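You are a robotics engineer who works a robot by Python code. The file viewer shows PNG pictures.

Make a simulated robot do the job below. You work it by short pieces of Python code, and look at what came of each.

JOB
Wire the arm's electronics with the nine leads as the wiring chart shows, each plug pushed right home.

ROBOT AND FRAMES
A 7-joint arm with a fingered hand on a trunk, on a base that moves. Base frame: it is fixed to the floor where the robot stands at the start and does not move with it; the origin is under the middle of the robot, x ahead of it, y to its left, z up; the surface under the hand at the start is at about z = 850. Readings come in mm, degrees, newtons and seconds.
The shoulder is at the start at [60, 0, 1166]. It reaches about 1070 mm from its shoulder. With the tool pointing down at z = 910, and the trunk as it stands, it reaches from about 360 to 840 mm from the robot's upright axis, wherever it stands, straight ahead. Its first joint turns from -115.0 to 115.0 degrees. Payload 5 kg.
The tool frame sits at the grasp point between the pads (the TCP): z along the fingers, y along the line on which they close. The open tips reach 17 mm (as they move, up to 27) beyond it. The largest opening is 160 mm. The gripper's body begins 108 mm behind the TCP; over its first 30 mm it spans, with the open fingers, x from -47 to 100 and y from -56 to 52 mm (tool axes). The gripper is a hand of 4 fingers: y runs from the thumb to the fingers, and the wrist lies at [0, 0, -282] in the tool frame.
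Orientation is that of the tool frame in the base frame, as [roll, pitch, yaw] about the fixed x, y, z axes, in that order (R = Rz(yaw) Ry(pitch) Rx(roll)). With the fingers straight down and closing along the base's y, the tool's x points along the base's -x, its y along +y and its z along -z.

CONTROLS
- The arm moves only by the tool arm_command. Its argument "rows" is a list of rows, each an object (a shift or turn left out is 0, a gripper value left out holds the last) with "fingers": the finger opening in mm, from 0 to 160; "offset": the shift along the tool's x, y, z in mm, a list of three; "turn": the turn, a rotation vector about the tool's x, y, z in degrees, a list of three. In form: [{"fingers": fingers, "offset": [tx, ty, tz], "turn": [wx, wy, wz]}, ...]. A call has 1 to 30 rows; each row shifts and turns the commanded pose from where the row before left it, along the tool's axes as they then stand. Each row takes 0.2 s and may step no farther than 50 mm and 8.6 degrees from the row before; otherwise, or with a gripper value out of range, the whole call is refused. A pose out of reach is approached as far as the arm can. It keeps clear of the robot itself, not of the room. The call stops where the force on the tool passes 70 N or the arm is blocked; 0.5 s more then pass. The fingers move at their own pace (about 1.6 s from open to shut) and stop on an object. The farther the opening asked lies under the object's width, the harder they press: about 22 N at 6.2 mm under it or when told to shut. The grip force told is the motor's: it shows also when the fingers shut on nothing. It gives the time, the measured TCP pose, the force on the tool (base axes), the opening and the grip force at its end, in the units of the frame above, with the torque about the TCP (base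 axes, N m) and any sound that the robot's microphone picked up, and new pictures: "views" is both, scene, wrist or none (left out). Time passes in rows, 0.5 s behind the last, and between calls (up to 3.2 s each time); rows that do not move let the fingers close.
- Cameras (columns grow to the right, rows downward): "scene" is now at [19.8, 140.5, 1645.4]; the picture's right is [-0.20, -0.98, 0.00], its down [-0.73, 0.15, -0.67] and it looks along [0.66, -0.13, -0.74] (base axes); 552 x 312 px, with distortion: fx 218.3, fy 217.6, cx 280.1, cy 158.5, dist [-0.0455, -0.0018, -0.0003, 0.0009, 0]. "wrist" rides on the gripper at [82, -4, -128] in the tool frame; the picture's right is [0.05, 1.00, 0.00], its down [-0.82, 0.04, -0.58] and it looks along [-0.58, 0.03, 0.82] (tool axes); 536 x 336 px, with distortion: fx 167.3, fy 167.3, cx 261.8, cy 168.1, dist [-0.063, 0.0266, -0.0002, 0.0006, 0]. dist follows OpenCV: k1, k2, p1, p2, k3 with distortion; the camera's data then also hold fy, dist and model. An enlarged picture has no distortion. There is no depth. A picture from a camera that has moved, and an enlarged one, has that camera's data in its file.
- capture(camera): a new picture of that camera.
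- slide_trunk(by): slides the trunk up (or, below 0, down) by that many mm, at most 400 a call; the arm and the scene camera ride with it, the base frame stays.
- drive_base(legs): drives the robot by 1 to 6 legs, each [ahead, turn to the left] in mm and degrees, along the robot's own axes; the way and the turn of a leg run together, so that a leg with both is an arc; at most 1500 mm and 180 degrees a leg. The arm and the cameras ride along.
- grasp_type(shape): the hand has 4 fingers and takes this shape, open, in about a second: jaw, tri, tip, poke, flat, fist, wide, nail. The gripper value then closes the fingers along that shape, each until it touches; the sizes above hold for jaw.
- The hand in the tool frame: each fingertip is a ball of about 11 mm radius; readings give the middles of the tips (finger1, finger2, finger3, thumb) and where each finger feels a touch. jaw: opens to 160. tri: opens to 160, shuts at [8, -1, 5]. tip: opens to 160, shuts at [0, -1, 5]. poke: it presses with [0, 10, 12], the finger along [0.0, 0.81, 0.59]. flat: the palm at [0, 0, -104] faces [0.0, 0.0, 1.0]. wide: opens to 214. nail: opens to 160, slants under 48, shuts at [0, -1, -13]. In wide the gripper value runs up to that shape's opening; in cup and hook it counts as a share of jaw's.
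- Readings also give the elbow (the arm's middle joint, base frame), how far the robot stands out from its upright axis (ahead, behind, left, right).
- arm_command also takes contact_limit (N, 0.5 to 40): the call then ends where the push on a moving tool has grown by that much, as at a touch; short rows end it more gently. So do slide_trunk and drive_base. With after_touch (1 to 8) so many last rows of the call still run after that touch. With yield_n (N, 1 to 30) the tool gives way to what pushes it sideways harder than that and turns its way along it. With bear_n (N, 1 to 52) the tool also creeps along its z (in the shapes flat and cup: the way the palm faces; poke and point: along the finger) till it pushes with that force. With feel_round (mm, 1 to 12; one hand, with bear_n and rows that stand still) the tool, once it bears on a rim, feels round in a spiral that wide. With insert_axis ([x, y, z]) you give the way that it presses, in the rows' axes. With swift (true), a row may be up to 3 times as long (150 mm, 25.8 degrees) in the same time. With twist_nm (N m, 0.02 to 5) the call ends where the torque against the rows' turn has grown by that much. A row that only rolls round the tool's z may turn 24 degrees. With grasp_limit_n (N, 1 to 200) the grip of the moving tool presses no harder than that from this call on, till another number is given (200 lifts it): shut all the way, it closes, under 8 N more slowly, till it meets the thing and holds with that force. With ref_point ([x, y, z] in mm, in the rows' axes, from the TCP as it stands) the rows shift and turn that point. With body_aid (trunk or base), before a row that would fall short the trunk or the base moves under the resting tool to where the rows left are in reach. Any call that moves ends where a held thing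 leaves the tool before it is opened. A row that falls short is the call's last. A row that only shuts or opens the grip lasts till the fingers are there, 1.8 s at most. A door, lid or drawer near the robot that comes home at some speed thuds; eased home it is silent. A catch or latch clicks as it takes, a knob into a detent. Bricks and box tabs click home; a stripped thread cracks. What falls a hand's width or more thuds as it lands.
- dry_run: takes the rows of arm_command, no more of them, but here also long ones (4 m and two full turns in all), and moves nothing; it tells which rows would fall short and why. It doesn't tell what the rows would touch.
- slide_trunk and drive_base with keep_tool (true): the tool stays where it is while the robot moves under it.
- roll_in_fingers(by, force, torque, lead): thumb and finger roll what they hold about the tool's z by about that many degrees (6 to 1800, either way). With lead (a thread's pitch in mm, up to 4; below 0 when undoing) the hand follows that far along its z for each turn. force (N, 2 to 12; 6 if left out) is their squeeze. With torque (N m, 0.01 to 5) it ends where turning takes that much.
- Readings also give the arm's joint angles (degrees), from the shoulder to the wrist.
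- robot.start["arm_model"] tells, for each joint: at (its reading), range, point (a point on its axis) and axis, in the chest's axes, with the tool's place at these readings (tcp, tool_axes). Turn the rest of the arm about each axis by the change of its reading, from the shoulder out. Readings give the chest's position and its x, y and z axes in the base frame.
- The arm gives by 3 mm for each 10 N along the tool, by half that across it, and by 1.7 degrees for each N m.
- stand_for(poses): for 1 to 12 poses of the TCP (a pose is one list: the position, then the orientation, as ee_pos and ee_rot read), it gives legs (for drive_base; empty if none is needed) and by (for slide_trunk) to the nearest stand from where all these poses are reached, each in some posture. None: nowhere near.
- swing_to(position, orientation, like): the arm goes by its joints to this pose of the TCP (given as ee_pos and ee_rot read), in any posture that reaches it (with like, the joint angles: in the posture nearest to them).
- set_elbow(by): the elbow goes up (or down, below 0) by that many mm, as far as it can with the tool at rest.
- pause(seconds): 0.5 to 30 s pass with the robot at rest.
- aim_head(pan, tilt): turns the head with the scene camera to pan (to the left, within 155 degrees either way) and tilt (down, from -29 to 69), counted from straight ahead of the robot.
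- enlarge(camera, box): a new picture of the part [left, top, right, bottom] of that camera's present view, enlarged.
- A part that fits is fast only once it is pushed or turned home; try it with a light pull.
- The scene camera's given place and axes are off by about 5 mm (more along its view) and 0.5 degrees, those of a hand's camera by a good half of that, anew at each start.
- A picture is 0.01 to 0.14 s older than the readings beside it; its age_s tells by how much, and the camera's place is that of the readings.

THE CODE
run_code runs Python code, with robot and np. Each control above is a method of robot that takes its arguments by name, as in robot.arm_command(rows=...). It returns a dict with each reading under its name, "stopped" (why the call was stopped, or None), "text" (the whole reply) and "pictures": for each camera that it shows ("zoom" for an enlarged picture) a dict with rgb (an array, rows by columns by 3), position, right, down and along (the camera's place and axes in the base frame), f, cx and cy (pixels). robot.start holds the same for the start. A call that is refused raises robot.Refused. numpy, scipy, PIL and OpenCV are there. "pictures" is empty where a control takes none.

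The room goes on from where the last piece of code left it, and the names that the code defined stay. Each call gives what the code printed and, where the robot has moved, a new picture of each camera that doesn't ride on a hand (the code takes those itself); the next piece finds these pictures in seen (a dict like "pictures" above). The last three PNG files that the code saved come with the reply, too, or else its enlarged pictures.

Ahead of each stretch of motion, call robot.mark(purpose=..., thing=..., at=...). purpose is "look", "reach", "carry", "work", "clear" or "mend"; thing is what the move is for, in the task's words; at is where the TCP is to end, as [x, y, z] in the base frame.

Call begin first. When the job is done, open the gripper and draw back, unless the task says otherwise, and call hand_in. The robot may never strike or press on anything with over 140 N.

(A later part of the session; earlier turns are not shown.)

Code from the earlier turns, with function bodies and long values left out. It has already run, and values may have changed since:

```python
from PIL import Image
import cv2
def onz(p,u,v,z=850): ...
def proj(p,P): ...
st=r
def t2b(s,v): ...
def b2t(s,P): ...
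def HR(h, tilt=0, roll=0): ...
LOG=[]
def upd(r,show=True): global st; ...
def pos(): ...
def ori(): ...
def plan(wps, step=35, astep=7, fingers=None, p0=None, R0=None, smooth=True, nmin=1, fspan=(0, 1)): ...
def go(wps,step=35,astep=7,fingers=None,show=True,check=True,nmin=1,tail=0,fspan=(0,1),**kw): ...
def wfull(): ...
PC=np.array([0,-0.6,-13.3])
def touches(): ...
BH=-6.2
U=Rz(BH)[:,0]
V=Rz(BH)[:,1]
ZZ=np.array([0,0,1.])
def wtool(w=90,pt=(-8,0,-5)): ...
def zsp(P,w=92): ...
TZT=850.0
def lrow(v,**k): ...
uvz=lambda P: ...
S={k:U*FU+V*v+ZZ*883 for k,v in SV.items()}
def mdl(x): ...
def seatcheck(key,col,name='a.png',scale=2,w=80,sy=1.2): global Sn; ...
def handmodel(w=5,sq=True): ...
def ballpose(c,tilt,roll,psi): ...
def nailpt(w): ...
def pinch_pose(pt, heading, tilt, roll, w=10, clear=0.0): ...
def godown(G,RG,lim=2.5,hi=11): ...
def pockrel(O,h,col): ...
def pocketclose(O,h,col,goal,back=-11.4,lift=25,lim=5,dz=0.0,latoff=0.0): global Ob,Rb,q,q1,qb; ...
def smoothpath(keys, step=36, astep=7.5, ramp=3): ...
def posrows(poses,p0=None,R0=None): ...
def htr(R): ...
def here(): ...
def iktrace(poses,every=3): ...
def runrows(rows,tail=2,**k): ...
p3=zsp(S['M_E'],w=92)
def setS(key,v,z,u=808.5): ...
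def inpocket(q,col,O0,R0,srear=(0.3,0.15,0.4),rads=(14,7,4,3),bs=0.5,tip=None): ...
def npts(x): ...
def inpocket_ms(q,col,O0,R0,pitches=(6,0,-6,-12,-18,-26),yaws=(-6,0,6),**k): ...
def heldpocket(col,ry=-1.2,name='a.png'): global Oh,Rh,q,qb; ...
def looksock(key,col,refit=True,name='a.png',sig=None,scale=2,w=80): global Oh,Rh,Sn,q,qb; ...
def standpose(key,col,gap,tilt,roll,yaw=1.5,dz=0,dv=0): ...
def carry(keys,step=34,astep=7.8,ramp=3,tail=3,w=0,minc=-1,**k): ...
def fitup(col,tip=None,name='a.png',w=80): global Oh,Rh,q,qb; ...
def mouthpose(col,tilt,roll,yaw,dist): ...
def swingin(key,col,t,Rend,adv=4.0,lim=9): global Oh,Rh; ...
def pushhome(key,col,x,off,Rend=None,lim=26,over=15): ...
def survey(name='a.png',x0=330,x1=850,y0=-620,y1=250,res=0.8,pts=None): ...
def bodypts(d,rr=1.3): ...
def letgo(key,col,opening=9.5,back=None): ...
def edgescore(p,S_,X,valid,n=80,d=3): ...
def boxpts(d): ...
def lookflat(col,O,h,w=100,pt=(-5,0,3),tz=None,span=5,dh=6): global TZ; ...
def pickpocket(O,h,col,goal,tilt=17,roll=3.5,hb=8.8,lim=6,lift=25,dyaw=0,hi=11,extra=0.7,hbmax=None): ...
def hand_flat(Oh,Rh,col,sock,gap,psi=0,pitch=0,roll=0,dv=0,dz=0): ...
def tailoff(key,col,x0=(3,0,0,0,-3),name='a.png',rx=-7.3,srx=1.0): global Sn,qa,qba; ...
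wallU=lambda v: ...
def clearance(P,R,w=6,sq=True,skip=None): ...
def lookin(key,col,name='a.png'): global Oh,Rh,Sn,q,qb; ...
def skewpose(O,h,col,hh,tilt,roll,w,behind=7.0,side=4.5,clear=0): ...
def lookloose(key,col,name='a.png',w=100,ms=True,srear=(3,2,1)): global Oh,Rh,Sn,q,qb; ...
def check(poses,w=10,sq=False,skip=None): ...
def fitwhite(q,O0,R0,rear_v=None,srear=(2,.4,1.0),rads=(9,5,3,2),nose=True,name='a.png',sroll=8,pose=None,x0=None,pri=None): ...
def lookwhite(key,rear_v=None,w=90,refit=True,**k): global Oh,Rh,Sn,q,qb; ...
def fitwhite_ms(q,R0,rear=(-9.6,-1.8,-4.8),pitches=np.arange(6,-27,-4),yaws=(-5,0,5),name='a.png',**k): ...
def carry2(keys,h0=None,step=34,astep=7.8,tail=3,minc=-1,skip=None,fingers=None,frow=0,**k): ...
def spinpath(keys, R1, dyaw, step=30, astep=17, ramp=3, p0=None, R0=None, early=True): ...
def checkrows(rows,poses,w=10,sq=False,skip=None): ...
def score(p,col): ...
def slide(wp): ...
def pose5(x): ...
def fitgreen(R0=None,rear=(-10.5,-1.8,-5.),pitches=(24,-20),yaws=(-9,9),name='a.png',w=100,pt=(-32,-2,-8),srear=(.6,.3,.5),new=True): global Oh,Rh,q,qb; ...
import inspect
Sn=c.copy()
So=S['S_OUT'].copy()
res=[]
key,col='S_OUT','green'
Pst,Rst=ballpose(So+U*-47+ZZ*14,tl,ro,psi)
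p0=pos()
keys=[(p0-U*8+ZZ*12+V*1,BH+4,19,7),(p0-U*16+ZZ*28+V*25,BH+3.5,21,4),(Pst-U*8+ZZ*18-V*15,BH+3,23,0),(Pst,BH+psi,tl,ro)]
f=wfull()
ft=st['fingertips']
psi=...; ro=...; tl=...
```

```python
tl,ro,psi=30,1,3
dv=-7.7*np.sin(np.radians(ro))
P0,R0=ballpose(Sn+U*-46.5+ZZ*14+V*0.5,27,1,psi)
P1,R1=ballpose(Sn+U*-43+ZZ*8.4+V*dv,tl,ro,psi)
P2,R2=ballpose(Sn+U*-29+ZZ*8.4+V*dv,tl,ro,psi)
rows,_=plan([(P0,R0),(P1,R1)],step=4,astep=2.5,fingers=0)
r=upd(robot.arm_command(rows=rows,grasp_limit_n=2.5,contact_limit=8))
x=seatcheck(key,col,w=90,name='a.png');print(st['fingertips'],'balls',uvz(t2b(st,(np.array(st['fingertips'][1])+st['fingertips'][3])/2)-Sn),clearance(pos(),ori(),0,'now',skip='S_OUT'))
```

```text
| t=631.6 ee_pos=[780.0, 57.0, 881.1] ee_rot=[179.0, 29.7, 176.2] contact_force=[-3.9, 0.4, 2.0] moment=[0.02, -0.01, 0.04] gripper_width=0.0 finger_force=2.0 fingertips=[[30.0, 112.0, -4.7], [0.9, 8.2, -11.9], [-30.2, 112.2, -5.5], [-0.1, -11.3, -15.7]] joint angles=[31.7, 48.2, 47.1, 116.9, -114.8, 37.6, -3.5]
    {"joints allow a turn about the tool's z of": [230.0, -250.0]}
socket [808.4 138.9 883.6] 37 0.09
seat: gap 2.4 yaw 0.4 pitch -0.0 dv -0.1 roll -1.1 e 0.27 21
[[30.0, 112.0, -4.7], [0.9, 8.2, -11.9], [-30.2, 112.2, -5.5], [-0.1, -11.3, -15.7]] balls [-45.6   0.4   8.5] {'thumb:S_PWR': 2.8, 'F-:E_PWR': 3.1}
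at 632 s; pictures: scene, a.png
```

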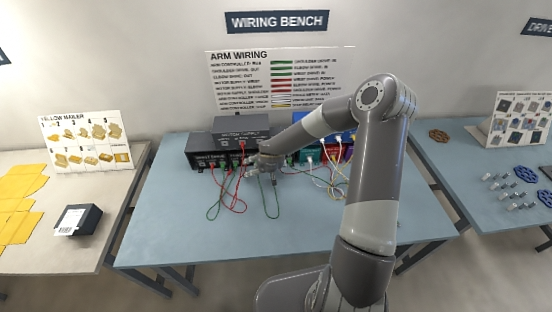

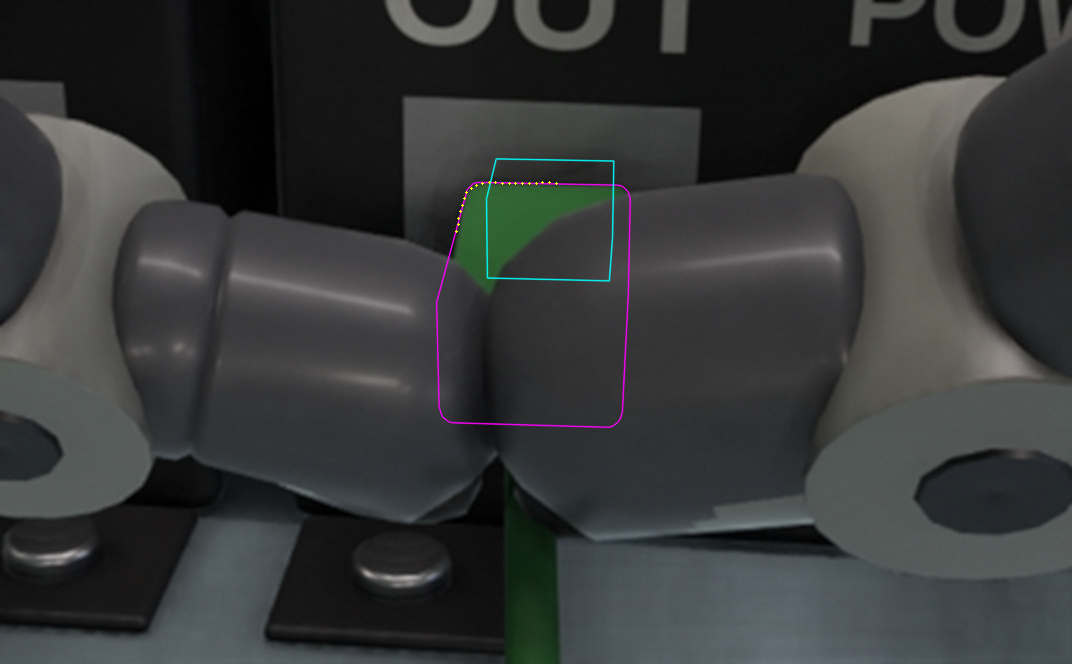

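```python
r=go([(pos()+U*18-ZZ*0.3,None)],step=1.8,check=False,contact_limit=17)
print(r.get('heard'))
x=seatcheck(key,col,w=90,name='a.png');print(st['fingertips'],'balls',uvz(t2b(st,(np.array(st['fingertips'][1])+st['fingertips'][3])/2)-Sn),clearance(pos(),ori(),0,'now',skip='S_OUT'))
print([None if t is None else uvz(t-Sn) for t in touches()])
```

```text
| t=635.3 ee_pos=[787.6, 56.4, 881.5] ee_rot=[179.0, 29.6, 176.3] contact_force=[-4.3, -0.3, 4.8] moment=[-0.04, -0.03, 0.01] gripper_width=0.0 finger_force=2.3 fingertips=[[30.2, 112.1, -3.4], [-0.2, 8.7, -11.3], [-30.2, 112.2, -5.5], [-0.1, -11.3, -15.7]] joint angles=[31.2, 48.3, 46.7, 115.6, -112.9, 37.1, -5.5]
    {'stopped': "stopped in row 11: the force on the tool changed by as much as was asked; the commanded pose now lies on the row's line, as far along as the tool got", 'touch': [None, None, None, [2.5, -0.9, -8.5]], "joints allow a turn about the tool's z of": [230.0, -250.0], 'stopped in row 11': "the force on the tool changed by as much as was asked; the commanded pose now lies on the row's line, as far along as the tool got"}
None
socket [808.3 139.9 884.2] 30 0.04
seat: gap 2.4 yaw 0.0 pitch 0.0 dv 0.0 roll -0.2 e 0.24 7
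[[30.2, 112.1, -3.4], [-0.2, 8.7, -11.3], [-30.2, 112.2, -5.5], [-0.1, -11.3, -15.7]] balls [-38.3   0.9  10.2] {'thumb:S_PWR': 3.4, 'F-:box': 4.6, 'F-:E_PWR': 5.4, 'F-n:box': 4.5}
[None, None, None, array([-38.1,   1.4,   4.6])]
at 635 s; pictures: scene, a.png
```

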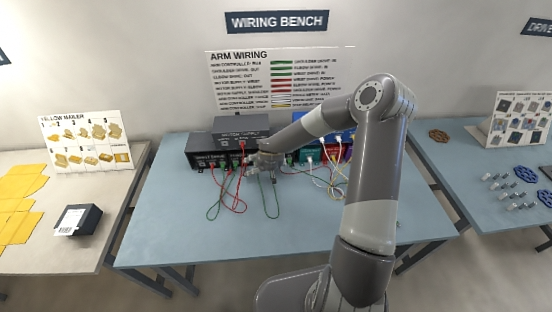

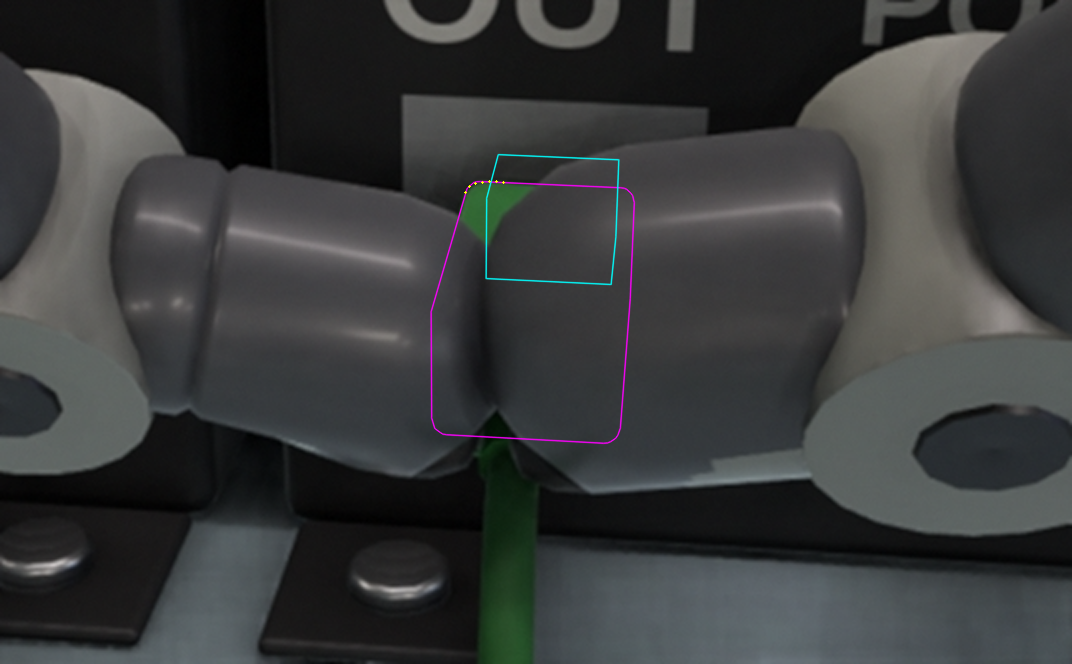

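```python
r=upd(robot.arm_command(rows=[dict(fingers=11,offset=[float(x) for x in ori().T@(-U*2.5)])]))
qa,qba=wtool(w=45,pt=tuple(b2t(st,S[key]-U*8)));Image.fromarray(qba['rgb']).resize((1072,672),Image.LANCZOS).save('b.png')
x=seatcheck(key,col,w=90,name='a.png');print(st['fingertips'],'balls',uvz(t2b(st,(np.array(st['fingertips'][1])+st['fingertips'][3])/2)-Sn))
```

```text
| t=636.1 ee_pos=[785.9, 55.7, 879.5] ee_rot=[179.2, 29.5, 176.3] contact_force=[-1.1, -0.7, 0.6] moment=[-0.02, -0.02, 0.03] gripper_width=6.3 finger_force=0.1 fingertips=[[29.4, 118.5, -8.4], [0.4, 14.6, -11.7], [-29.7, 122.1, -12.0], [0.3, -14.5, -14.8]] joint angles=[31.3, 48.3, 46.7, 115.9, -113.4, 37.2, -4.9]
    {'touch': [None, None, None, [-7.3, -8.9, -2.8]], "joints allow a turn about the tool's z of": [230.0, -250.0]}
socket [808.4 138.5 884.3] 38 0.07
seat: gap 1.0 yaw 1.8 pitch -0.8 dv -0.2 roll -1.4 e 0.31 49
[[29.4, 118.5, -8.4], [0.4, 14.6, -11.7], [-29.7, 122.1, -12.0], [0.3, -14.5, -14.8]] balls [-40.2   1.7   8.6]
at 637 s; pictures: scene, b.png, a.png
```

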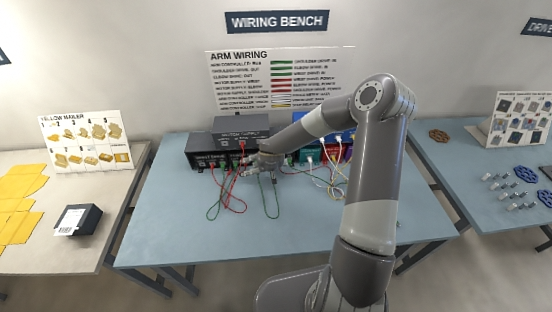

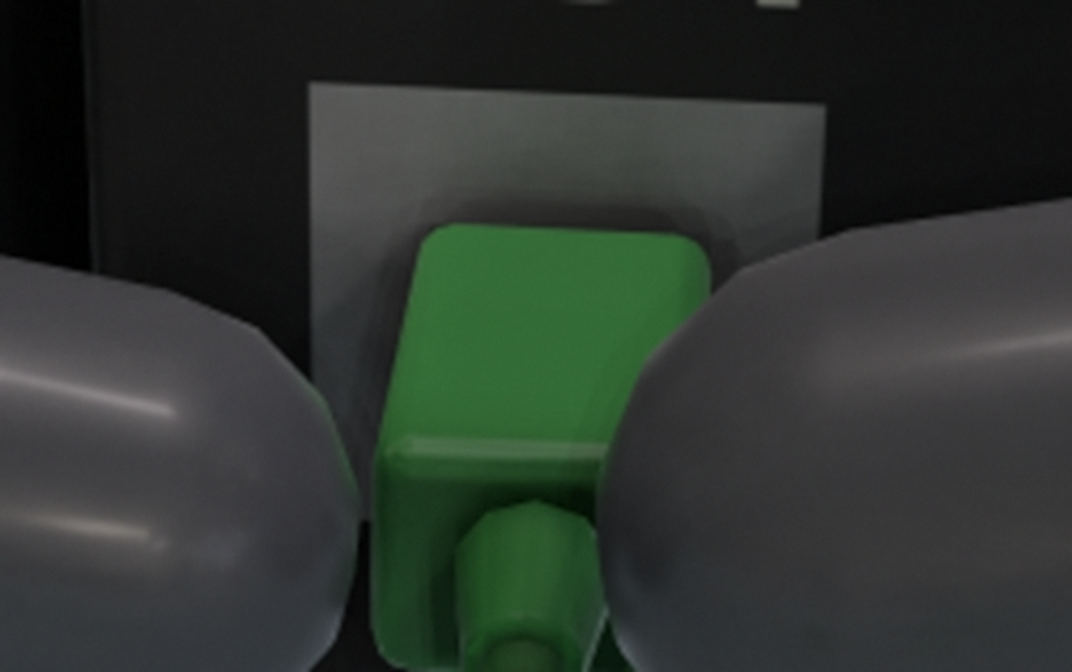

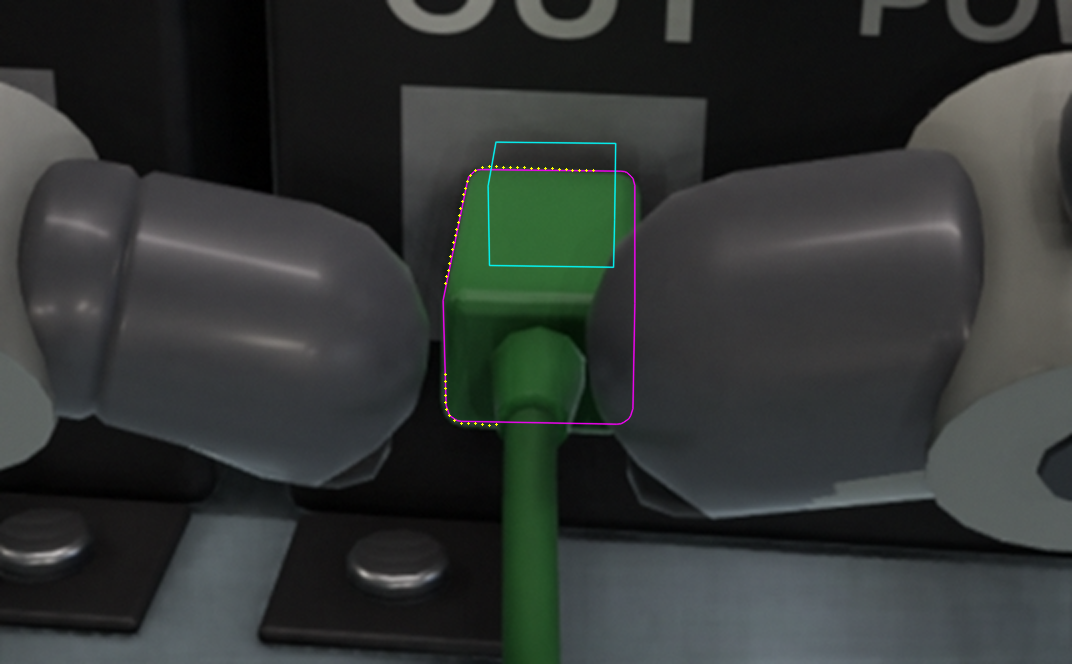

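```python
tl,ro,psi=31.5,0.7,3
bm=np.array([0.35,-1.6,-12.9])
P1,R1=ballpose(Sn+U*-40.5+ZZ*6.9-V*1.2,tl,ro,psi)
rows,_=plan([(P1,R1)],step=4,astep=2.5)
rows+=[dict(fingers=0)]
r=upd(robot.arm_command(rows=rows,grasp_limit_n=2.5))
x=seatcheck(key,col,w=90,name='a.png');print('balls',uvz(t2b(st,(np.array(st['fingertips'][1])+st['fingertips'][3])/2)-Sn),clearance(pos(),ori(),0,'now',skip='S_OUT'))
print([None if t is None else uvz(t-Sn) for t in touches()])
```

```text
| t=638.2 ee_pos=[785.4, 54.9, 880.1] ee_rot=[179.5, 31.4, 176.4] contact_force=[0.0, -0.9, 1.3] moment=[-0.01, 0.02, -0.04] gripper_width=3.5 finger_force=2.4 fingertips=[[29.4, 118.5, -8.4], [0.0, 11.0, -12.2], [-29.5, 118.8, -10.6], [-0.7, -16.4, -13.1]] joint angles=[31.3, 48.5, 46.4, 117.2, -119.1, 38.0, -0.1]
    {'touch': [None, [-4.6, 2.9, -3.1], None, [-7.5, -7.7, -1.2]], "joints allow a turn about the tool's z of": [230.0, -250.0]}
socket [809.4 139.7 883.1] 37 0.12
seat: gap 1.1 yaw -0.8 pitch -0.7 dv 0.2 roll 0.2 e 0.26 38
balls [-39.5  -2.2   6.4] {'thumb:S_PWR': -0.7}
[None, array([-31.2,   3.9,   0.5]), None, array([-27.2,  -6.5,   0.3])]
at 639 s; pictures: scene, a.png
```

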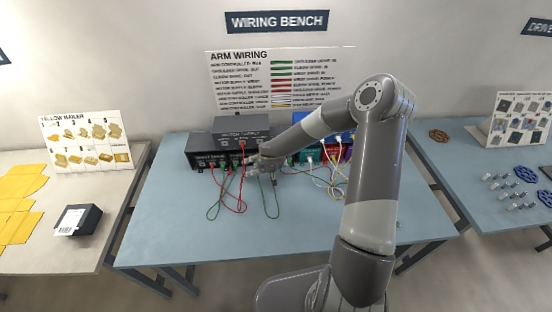

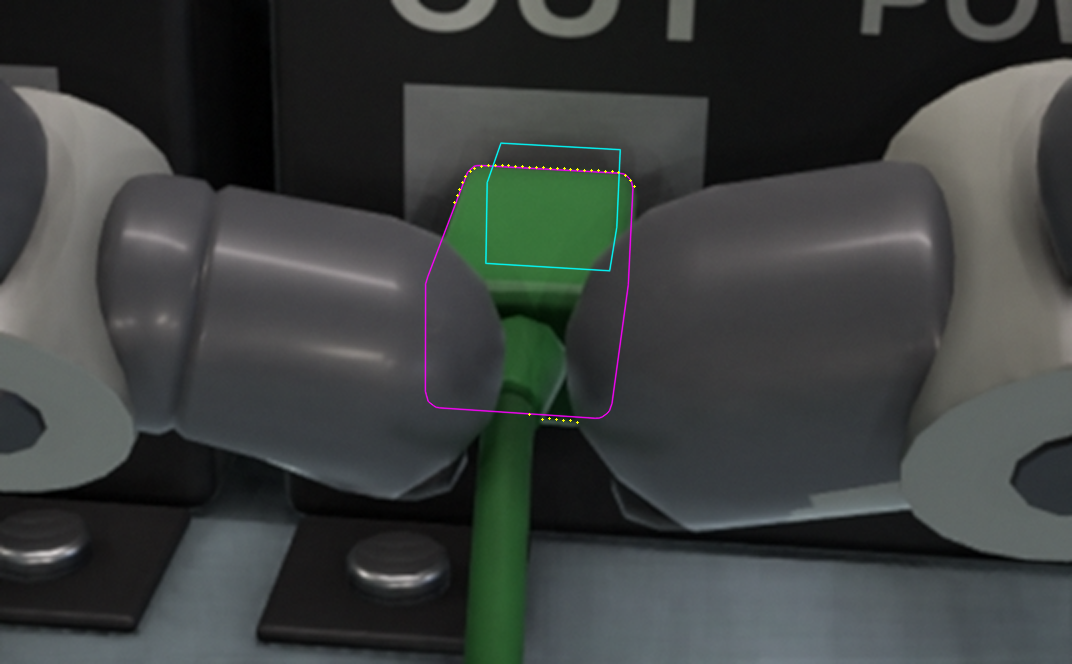

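```python
r=go([(pos()+U*13+V*0.5+ZZ*0.3,None)],step=1.8,check=False,contact_limit=18)
print(r.get('heard'))
x=seatcheck(key,col,w=90,name='a.png');print('balls',uvz(t2b(st,(np.array(st['fingertips'][1])+st['fingertips'][3])/2)-Sn),clearance(pos(),ori(),0,'now',skip='S_OUT'))
print([None if t is None else uvz(t-Sn) for t in touches()])
```

```text
| t=641.5 ee_pos=[787.9, 54.5, 879.8] ee_rot=[179.6, 31.4, 176.6] contact_force=[-5.1, -0.4, 1.4] moment=[0.0, -0.01, -0.01] gripper_width=4.8 finger_force=1.7 fingertips=[[30.4, 112.7, -6.6], [-0.3, 11.5, -12.9], [-29.7, 112.0, -6.2], [0.7, -16.7, -13.0]] joint angles=[30.9, 48.5, 46.1, 116.6, -118.3, 37.6, -0.7]
    {'stopped': "stopped in row 9: the force on the tool changed by as much as was asked; the commanded pose now lies on the row's line, as far along as the tool got", 'touch': [None, [-5.1, 2.6, -3.9], None, [-8.2, -9.1, -0.9]], "joints allow a turn about the tool's z of": [230.0, -250.0], 'stopped in row 9': "the force on the tool changed by as much as was asked; the commanded pose now lies on the row's line, as far along as the tool got"}
None
socket [808.9 138.3 883.3] 36 0.1
seat: gap 0.1 yaw -0.8 pitch -0.6 dv 0.3 roll 0.2 e 0.25 35
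balls [-36.9  -1.6   6.7] {'thumb:S_PWR': -1.3, 'F-:box': 3.6, 'F-:E_PWR': 1.4, 'F-n:box': 3.8}
[None, array([-28. ,   4.1,   1.8]), None, array([-23.1,  -7.3,   0.7])]
at 642 s; pictures: scene, a.png
```

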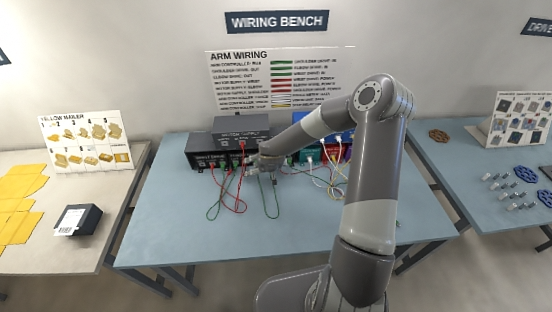

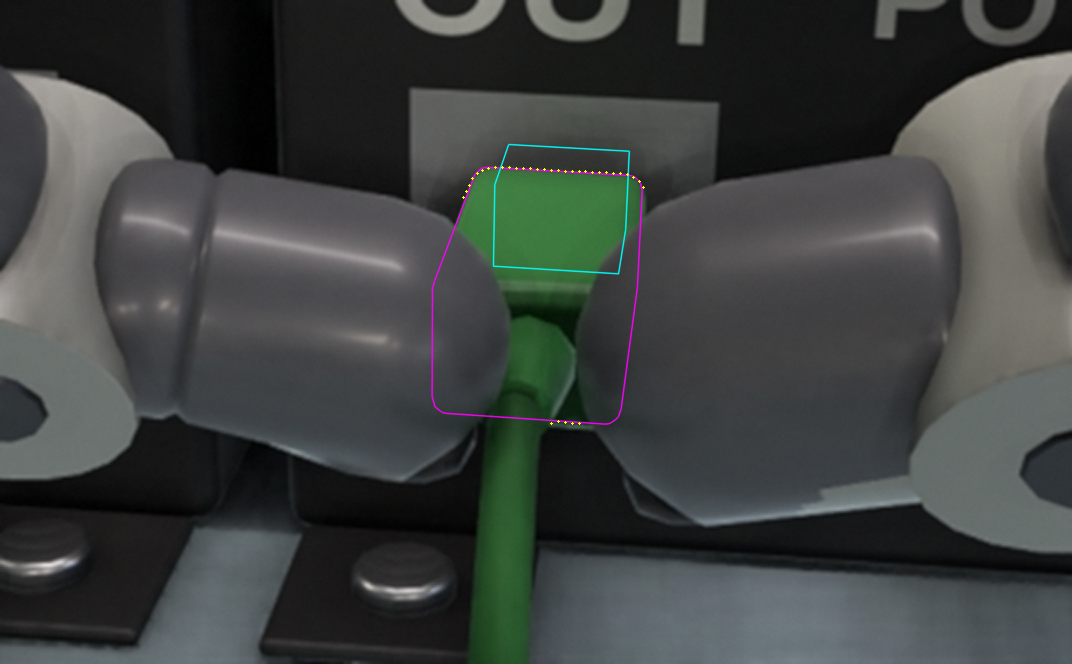

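```python
p2=zsp(np.array([520,-330,860.]),w=170);Image.fromarray(p2['rgb']).resize((1104,624),Image.LANCZOS).save('b.png')
```

```text
at 642 s; pictures: b.png
```

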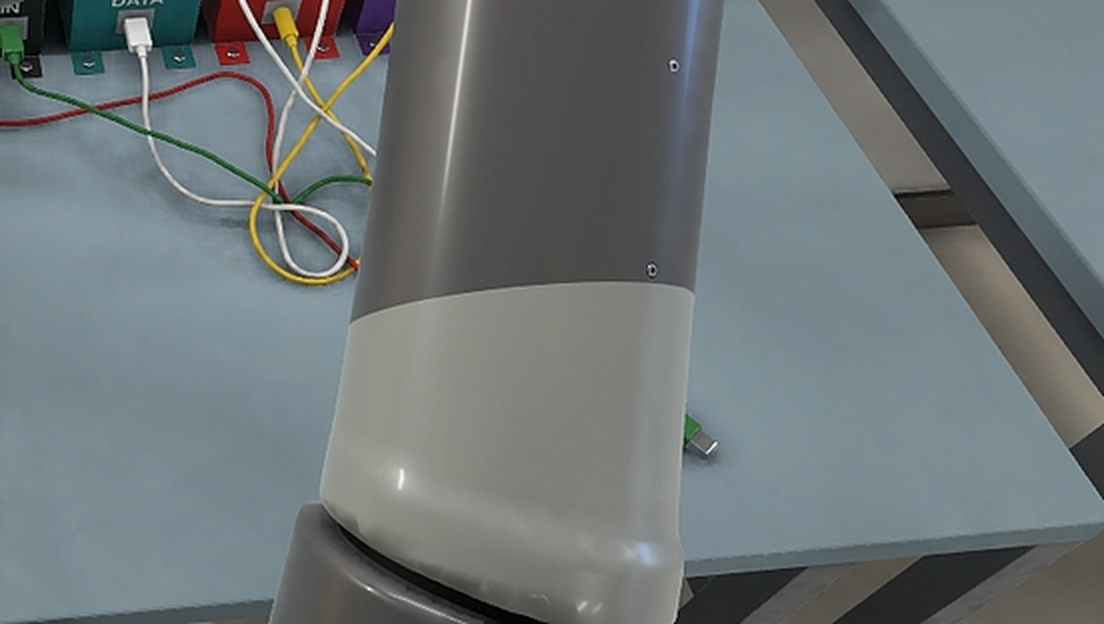

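```python
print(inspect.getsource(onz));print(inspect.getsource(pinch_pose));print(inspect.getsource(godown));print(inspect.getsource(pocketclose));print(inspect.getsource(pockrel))
H_,W_=p2['rgb'].shape[:2];k_=W_/1104
n1=onz(p2,np.array([712,448])*k_,856);n0=onz(p2,np.array([695,433])*k_,856);print(n1,n0)
p3=zsp(n0,w=50);Image.fromarray(p3['rgb']).resize((1104,624),Image.LANCZOS).save('a.png')
```

```text
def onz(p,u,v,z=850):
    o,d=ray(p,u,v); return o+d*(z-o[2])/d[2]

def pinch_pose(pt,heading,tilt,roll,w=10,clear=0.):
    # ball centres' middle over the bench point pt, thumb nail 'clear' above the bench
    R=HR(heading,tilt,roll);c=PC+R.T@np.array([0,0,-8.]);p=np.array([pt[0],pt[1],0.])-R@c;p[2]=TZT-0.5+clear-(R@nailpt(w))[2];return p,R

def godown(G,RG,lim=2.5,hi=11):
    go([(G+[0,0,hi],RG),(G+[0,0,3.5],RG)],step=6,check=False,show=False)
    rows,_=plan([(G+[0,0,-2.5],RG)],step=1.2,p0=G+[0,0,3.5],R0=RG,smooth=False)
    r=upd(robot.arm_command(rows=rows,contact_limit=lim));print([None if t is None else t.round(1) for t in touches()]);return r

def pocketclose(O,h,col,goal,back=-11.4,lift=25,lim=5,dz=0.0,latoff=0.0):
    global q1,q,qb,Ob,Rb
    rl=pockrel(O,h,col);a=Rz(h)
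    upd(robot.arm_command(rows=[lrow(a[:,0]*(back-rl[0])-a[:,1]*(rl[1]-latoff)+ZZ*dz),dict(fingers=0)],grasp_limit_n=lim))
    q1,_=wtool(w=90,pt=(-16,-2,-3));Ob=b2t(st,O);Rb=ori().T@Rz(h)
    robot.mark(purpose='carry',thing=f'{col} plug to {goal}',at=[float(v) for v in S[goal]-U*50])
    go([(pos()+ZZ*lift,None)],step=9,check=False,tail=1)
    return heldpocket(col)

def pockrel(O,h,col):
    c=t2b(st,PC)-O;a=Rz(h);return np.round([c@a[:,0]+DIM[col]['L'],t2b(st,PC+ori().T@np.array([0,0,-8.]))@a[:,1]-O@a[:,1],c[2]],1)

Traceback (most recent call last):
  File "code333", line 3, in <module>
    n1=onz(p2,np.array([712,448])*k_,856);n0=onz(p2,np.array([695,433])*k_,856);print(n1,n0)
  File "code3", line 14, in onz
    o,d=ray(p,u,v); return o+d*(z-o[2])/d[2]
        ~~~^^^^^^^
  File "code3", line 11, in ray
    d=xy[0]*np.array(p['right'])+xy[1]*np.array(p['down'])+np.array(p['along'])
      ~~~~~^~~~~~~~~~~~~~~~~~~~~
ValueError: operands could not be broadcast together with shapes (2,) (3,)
at 642 s; pictures: none, as the robot has not moved
```

```python
n1=onz(p2,712*k_,448*k_,856);n0=onz(p2,695*k_,433*k_,856);print(n1,n0)
p3=zsp(n0,w=50);Image.fromarray(p3['rgb']).resize((1104,624),Image.LANCZOS).save('a.png')
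```

```text
[ 407.22 -391.62  856.  ] [ 418.2  -386.86  856.  ]
at 642 s; pictures: a.png
```

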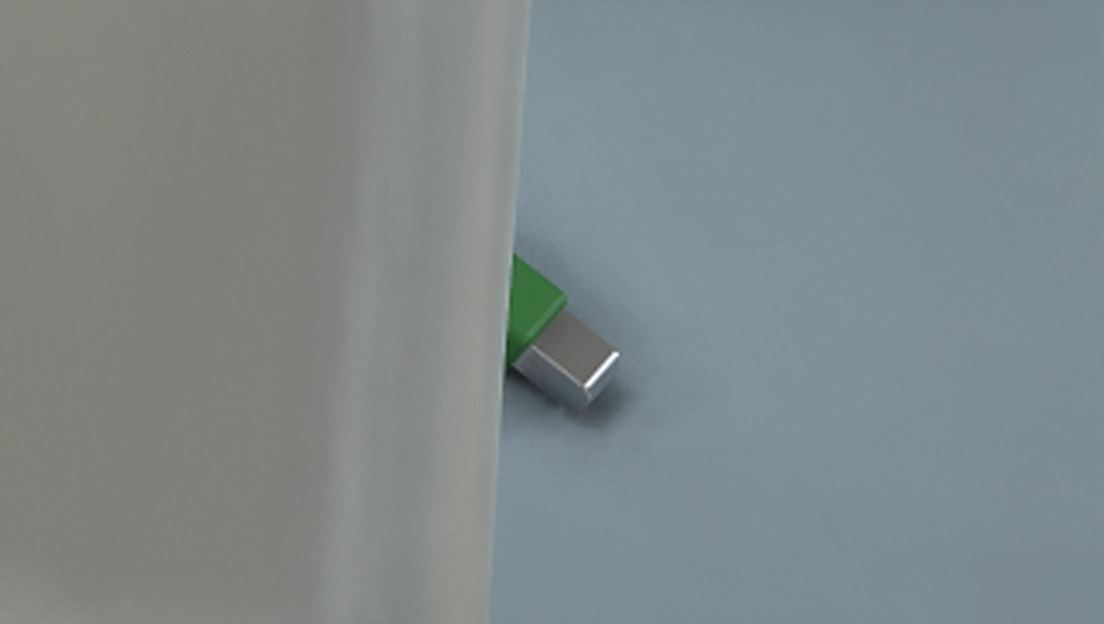

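```python
k3=p3['rgb'].shape[1]/1104
f=lambda u,v,z:onz(p3,u*k3,v*k3,z)
for z in (860,863.4):
    a=f(585,389,z);b=f(620,352,z);c=f(534,347,z);d=f(565,310,z)
    print(z,a.round(1),b.round(1),'w',np.linalg.norm(a-b).round(1),'len',np.linalg.norm(a-c).round(1),'heading',np.degrees(np.arctan2(*(a-c)[1::-1])).round(1),np.degrees(np.arctan2(*(a-b)[1::-1])).round(1))
    for hh in (8.1,11.7): print(hh,proj(p3,a-ZZ*hh)/k3)
print(p3['position'])
```

```text
860 [ 401.6 -382.7  860. ] [ 406.8 -393.   860. ] w 11.5 len 10.2 heading -153.4 116.6
8.1 [566.93 408.05]
11.7 [558.92 416.59]
863.4 [ 400.5 -380.5  863.4] [ 405.6 -390.7  863.4] w 11.4 len 10.2 heading -153.4 116.6
8.1 [566.85 408.13]
11.7 [558.81 416.71]
[ 137.5  140.3 1649.2]
at 642 s; pictures: none, as the robot has not moved
```

```python
p4=zsp(np.array([600,-225,870.]),w=50);Image.fromarray(p4['rgb']).resize((1104,624),Image.LANCZOS).save('a.png')
p5=zsp(np.array([690,-170,880.]),w=92);Image.fromarray(p5['rgb']).resize((1104,624),Image.LANCZOS).save('b.png')
f=wfull();Image.fromarray(f['rgb']).resize((1072,672),Image.LANCZOS).save('c.png')
```

```text
at 642 s; pictures: a.png, b.png, c.png
```

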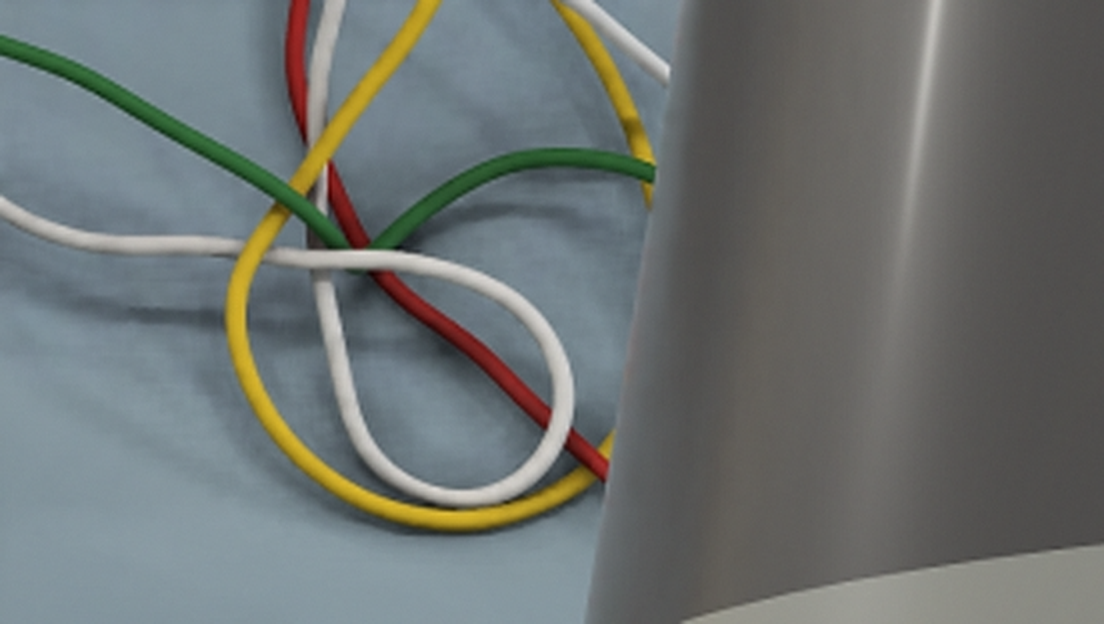

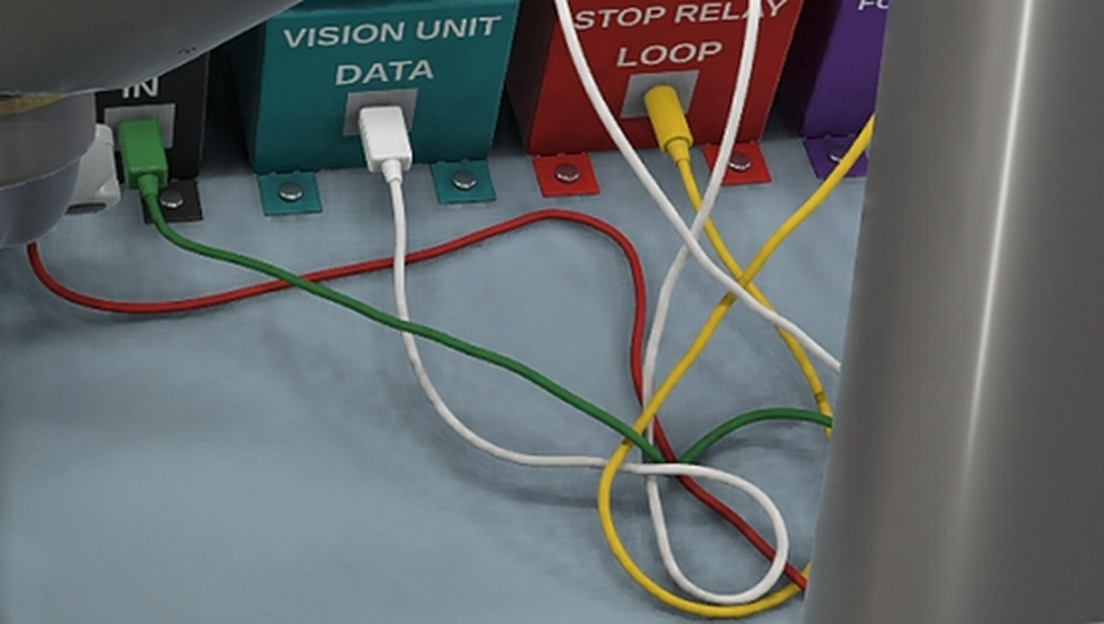

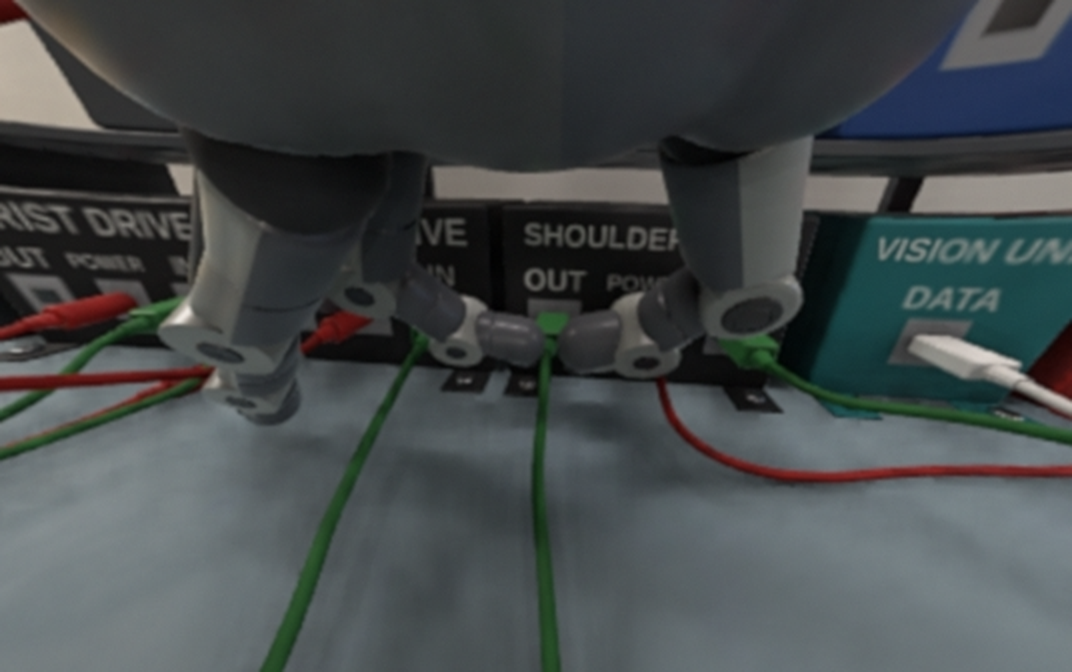

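```python
c=onz(p4,345*p4['rgb'].shape[1]/1104,230*p4['rgb'].shape[1]/1104,860);print(c)
p6=zsp(c,w=22);Image.fromarray(p6['rgb']).resize((1104,624),Image.BICUBIC).save('a.png')
print(proj(f,c))
```

```text
[ 632.78 -197.55  860.  ]
[650169.61 233147.55]
at 642 s; pictures: a.png
```

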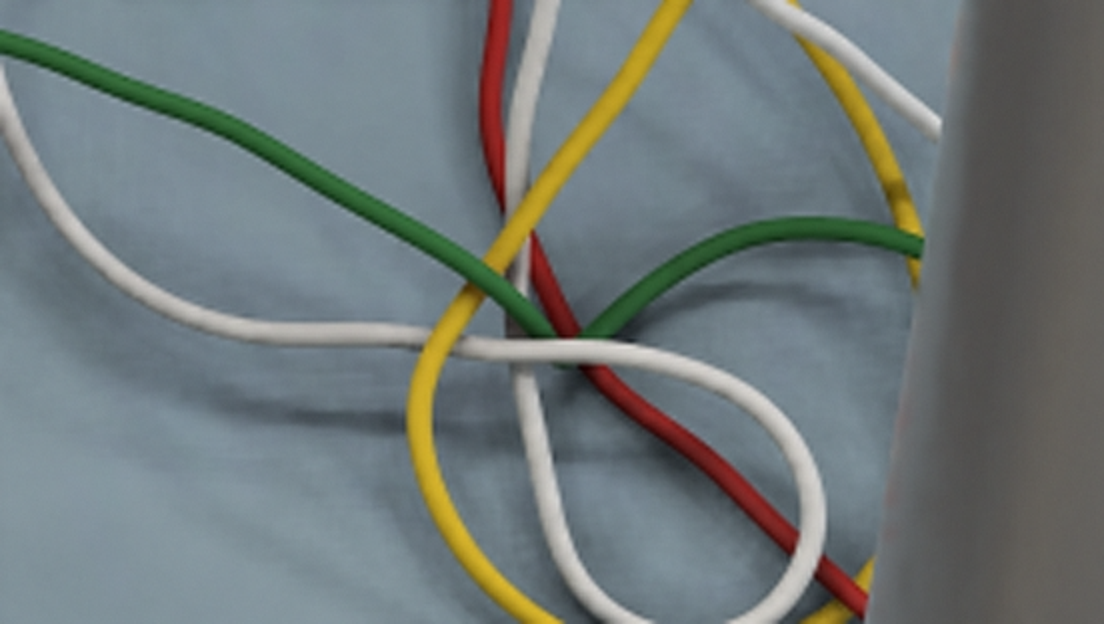

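```python
f=wfull();kk=f['rgb'].shape[1]/1072
for u,v in [(665,400),(680,430),(700,448),(740,466),(800,478),(860,476),(950,472),(1060,469)]:
    print(u,v,[onz(f,u*kk,v*kk,z).round(0) for z in (852,862,872)])
k5=p5['rgb'].shape[1]/1104
print('scene')
for u,v in [(33,255),(45,280),(80,300),(140,309),(210,303),(295,280),(400,260),(550,213),(625,245),(640,380)]:
    print(u,v,[(onz(p5,u*k5,v*k5,z)+[-3,-4,0]).round(0) for z in (852,862,872)])
print('green')
for u,v in [(155,215),(175,240),(230,258),(295,280),(400,325),(520,370),(635,440)]:
    print(u,v,[(onz(p5,u*k5,v*k5,z)+[-3,-4,0]).round(0) for z in (860,870,880)])
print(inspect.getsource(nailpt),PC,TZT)
```

```text
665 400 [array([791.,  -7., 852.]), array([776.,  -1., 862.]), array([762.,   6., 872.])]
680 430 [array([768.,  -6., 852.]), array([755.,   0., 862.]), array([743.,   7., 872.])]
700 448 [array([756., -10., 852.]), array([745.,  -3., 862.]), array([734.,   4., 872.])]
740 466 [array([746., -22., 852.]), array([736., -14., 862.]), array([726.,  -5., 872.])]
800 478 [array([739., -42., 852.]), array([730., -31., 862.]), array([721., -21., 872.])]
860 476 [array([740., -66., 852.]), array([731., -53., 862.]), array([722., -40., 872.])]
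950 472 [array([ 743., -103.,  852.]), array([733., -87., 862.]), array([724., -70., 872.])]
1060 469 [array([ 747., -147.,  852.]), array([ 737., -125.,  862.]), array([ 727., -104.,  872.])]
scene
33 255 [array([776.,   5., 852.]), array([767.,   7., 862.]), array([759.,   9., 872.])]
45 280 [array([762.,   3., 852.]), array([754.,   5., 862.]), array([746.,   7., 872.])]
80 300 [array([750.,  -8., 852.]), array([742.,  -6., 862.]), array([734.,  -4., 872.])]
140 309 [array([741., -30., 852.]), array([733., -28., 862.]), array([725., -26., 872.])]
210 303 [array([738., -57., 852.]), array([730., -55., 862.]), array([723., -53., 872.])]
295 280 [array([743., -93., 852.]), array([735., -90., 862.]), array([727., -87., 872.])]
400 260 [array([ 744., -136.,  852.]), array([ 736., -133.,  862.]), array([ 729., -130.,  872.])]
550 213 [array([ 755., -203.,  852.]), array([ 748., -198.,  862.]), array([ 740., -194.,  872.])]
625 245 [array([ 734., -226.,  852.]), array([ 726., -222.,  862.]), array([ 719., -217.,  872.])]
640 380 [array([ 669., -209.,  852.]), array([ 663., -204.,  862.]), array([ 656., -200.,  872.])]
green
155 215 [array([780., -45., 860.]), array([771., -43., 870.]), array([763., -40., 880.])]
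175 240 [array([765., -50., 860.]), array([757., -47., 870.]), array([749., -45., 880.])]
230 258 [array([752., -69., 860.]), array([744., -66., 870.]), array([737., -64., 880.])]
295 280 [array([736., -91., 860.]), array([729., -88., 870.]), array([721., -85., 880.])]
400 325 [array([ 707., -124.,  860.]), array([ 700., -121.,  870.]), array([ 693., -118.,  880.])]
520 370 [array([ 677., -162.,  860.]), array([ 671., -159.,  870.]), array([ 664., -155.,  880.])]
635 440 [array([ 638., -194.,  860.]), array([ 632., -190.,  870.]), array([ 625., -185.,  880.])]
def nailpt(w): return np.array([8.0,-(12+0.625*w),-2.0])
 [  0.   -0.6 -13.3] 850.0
at 642 s; pictures: none, as the robot has not moved
```

```python
def strand(k,dv=0):
    d=np.linspace(0,100,26);s=np.clip(d/85,0,1);return np.array([S[k]-U*(37+a)+V*dv*(a/100)**1.5-ZZ*32*(3*b*b-2*b**3) for a,b in zip(d,s)])
Gs=np.array([[770,-41,884.5],[760,-43,878],[752,-50,871],[744,-66,868],[729,-88,869],[700,-121,870]]);Gs=np.vstack([np.linspace(a,b,6) for a,b in zip(Gs[:-1],Gs[1:])])
CAB={'cS_OUT':strand('S_OUT',-8),'cE_IN':strand('E_IN',-10),'cG':Gs}
def cabclear(P,R,w,sq):
    out={}
    for n,M in handmodel(w,sq).items():
        X=P+M[:,:3]@R.T
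        for k,C in CAB.items():
            d=(np.linalg.norm(X[:,None]-C[None],axis=2)-M[:,3:4]).min()-2
            if d<5: out[n+':'+k]=round(float(d),1)
    return out
cp=S['S_PWR']-U*42-ZZ*3
res=[]
for tl in (25,30,35):
  for ro in (-3,-1,1,3):
    for psi in (0,5,10,15):
        R=HR(BH+psi,tl,ro);P=cp-R@np.array([0,-1.6,-5])
        c={**clearance(P,R,0,'now',skip='S_PWR'),**cabclear(P,R,0,'now')};c2={**clearance(P,R,9.5,False,skip='S_PWR'),**cabclear(P,R,9.5,False)}
        res.append((min(list(c.values())+list(c2.values())+[6]),tl,ro,psi,c,c2))
res.sort(key=lambda a:-a[0])
for a in res[:8]:print(a)
```

```text
(-4.1, 25, 3, 0, {'fin:S_OUT': 5.2, 'thumb:S_IN': 0.8, 'F-:box': 5.2, 'F-:E_IN': 0.1, 'F-n:box': 4.9, 'fin:cS_OUT': 4.5, 'thumb:cG': 1.9, 'F+:cE_IN': -4.1}, {'fin:S_OUT': 2.3, 'thumb:S_IN': -2.3, 'fin:cS_OUT': 1.2, 'thumb:cG': -1.7})
(-4.5, 25, -1, 15, {'thumb:S_IN': -0.9, 'F-:E_IN': 1.0, 'thumb:cG': 1.1, 'F+:cE_IN': -3.4, 'F-:cE_IN': 0.5}, {'thumb:S_IN': -4.5, 'fin:cS_OUT': 2.2, 'thumb:cG': -2.4})
(-4.7, 30, 3, 5, {'thumb:S_IN': -0.9, 'F-:E_IN': 2.3, 'thumb:cG': 0.4, 'F+:cE_IN': -4.7}, {'fin:S_OUT': 5.3, 'thumb:S_IN': -4.6, 'fin:cS_OUT': 1.9, 'thumb:cG': -3.6})
(-4.9, 25, 3, 5, {'thumb:S_IN': -1.2, 'F-:E_IN': 0.1, 'thumb:cG': 0.2, 'F+:cE_IN': -3.2}, {'fin:S_OUT': 4.8, 'thumb:S_IN': -4.9, 'fin:cS_OUT': 2.1, 'thumb:cG': -3.8})
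(-5.4, 25, 1, 5, {'thumb:S_IN': -0.4, 'F-:E_IN': -3.9, 'fin:cS_OUT': 4.3, 'thumb:cG': 1.0, 'F+:cE_IN': -5.4}, {'fin:S_OUT': 4.0, 'thumb:S_IN': -3.9, 'fin:cS_OUT': 0.8, 'thumb:cG': -2.8})
(-5.4, 30, 3, 0, {'fin:S_OUT': 5.4, 'thumb:S_IN': 1.3, 'F-:E_IN': 2.3, 'fin:cS_OUT': 4.3, 'thumb:cG': 2.2, 'F+:cE_IN': -5.4}, {'fin:S_OUT': 2.5, 'thumb:S_IN': -1.7, 'fin:cS_OUT': 1.0, 'thumb:cG': -1.3})
(-5.5, 25, 1, 10, {'thumb:S_IN': -1.6, 'F-:E_IN': -0.0, 'thumb:cG': 0.1, 'F+:cE_IN': -3.9, 'F-:cE_IN': 2.6}, {'thumb:S_IN': -5.5, 'fin:cS_OUT': 2.1, 'thumb:cG': -3.9})
(-5.7, 25, 1, 0, {'fin:S_OUT': 4.3, 'thumb:S_IN': 1.5, 'F-:box': 5.2, 'F-:E_IN': -3.9, 'F-n:box': 4.9, 'F-n:E_IN': 5.7, 'fin:cS_OUT': 3.5, 'thumb:cG': 2.7, 'F+:cE_IN': -5.7}, {'fin:S_OUT': 1.3, 'thumb:S_IN': -1.5, 'fin:cS_OUT': -0.1, 'thumb:cG': -0.6})
at 642 s; pictures: none, as the robot has not moved
```

```python
robot.mark(purpose='clear',thing='green plug seated in SHOULDER OUT',at=[float(v) for v in pos()-U*10+ZZ*18])
upd(robot.arm_command(rows=[lrow(-U*3.5),dict(fingers=10)]),False)
cp=S['S_PWR']-U*44-ZZ*4
Rc=HR(BH,27,2);Pc=cp-Rc@np.array([0,-1.6,-5])
robot.mark(purpose='reach',thing='red lead behind SHOULDER POWER, to draw its free end out of the yellow loop',at=[float(v) for v in Pc])
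p0=pos()
r=carry2([(p0-U*7+ZZ*16,BH+2.5,31,1),(Pc+ZZ*27+V*12-U*3,BH+1,28,2),(Pc+ZZ*15-U*2,BH,27,2)],step=14,astep=4,tail=2,skip='S_OUT')
q,qb=wtool(w=110,pt=(0,-2,5))
im=qb['rgb'].copy();u=proj(qb,cp);cv2.drawMarker(im,tuple(int(v) for v in u),(255,255,0),cv2.MARKER_CROSS,8)
Image.fromarray(im).resize((1072,672),Image.LANCZOS).save('a.png')
qa,qba=wtool(w=50,pt=tuple(b2t(st,S['S_OUT']-U*12)));Image.fromarray(qba['rgb']).resize((1072,672),Image.LANCZOS).save('b.png')
```

```text
0 [784.  55. 883.] [  31.   48.   46.  117. -118.   38.   -0.] 0.0
5 [771.  17. 897.] [  37.   45.   48.  118. -105.   33.  -11.] 0.0
7 [770.  10. 890.] [  37.   45.   47.  117. -104.   33.  -11.] 0.0
8 every row is in reach {'thumb:S_PWR': -0.4}
| t=645.1 ee_pos=[770.8, 12.1, 890.9] ee_rot=[177.5, 26.9, 172.6] contact_force=[0.4, 0.7, 0.4] moment=[-0.04, 0.01, -0.02] gripper_width=10.2 finger_force=0.1 fingertips=[[29.6, 122.0, -13.0], [0.1, 16.3, -12.4], [-29.7, 124.3, -15.4], [-0.9, -16.9, -13.7]] joint angles=[37.0, 45.1, 46.6, 117.5, -104.3, 32.6, -10.6]
    {'mean force': [-0.44, -0.24, 0.23], "joints allow a turn about the tool's z of": [230.0, -170.0]}
at 645 s; pictures: scene, a.png, b.png
```

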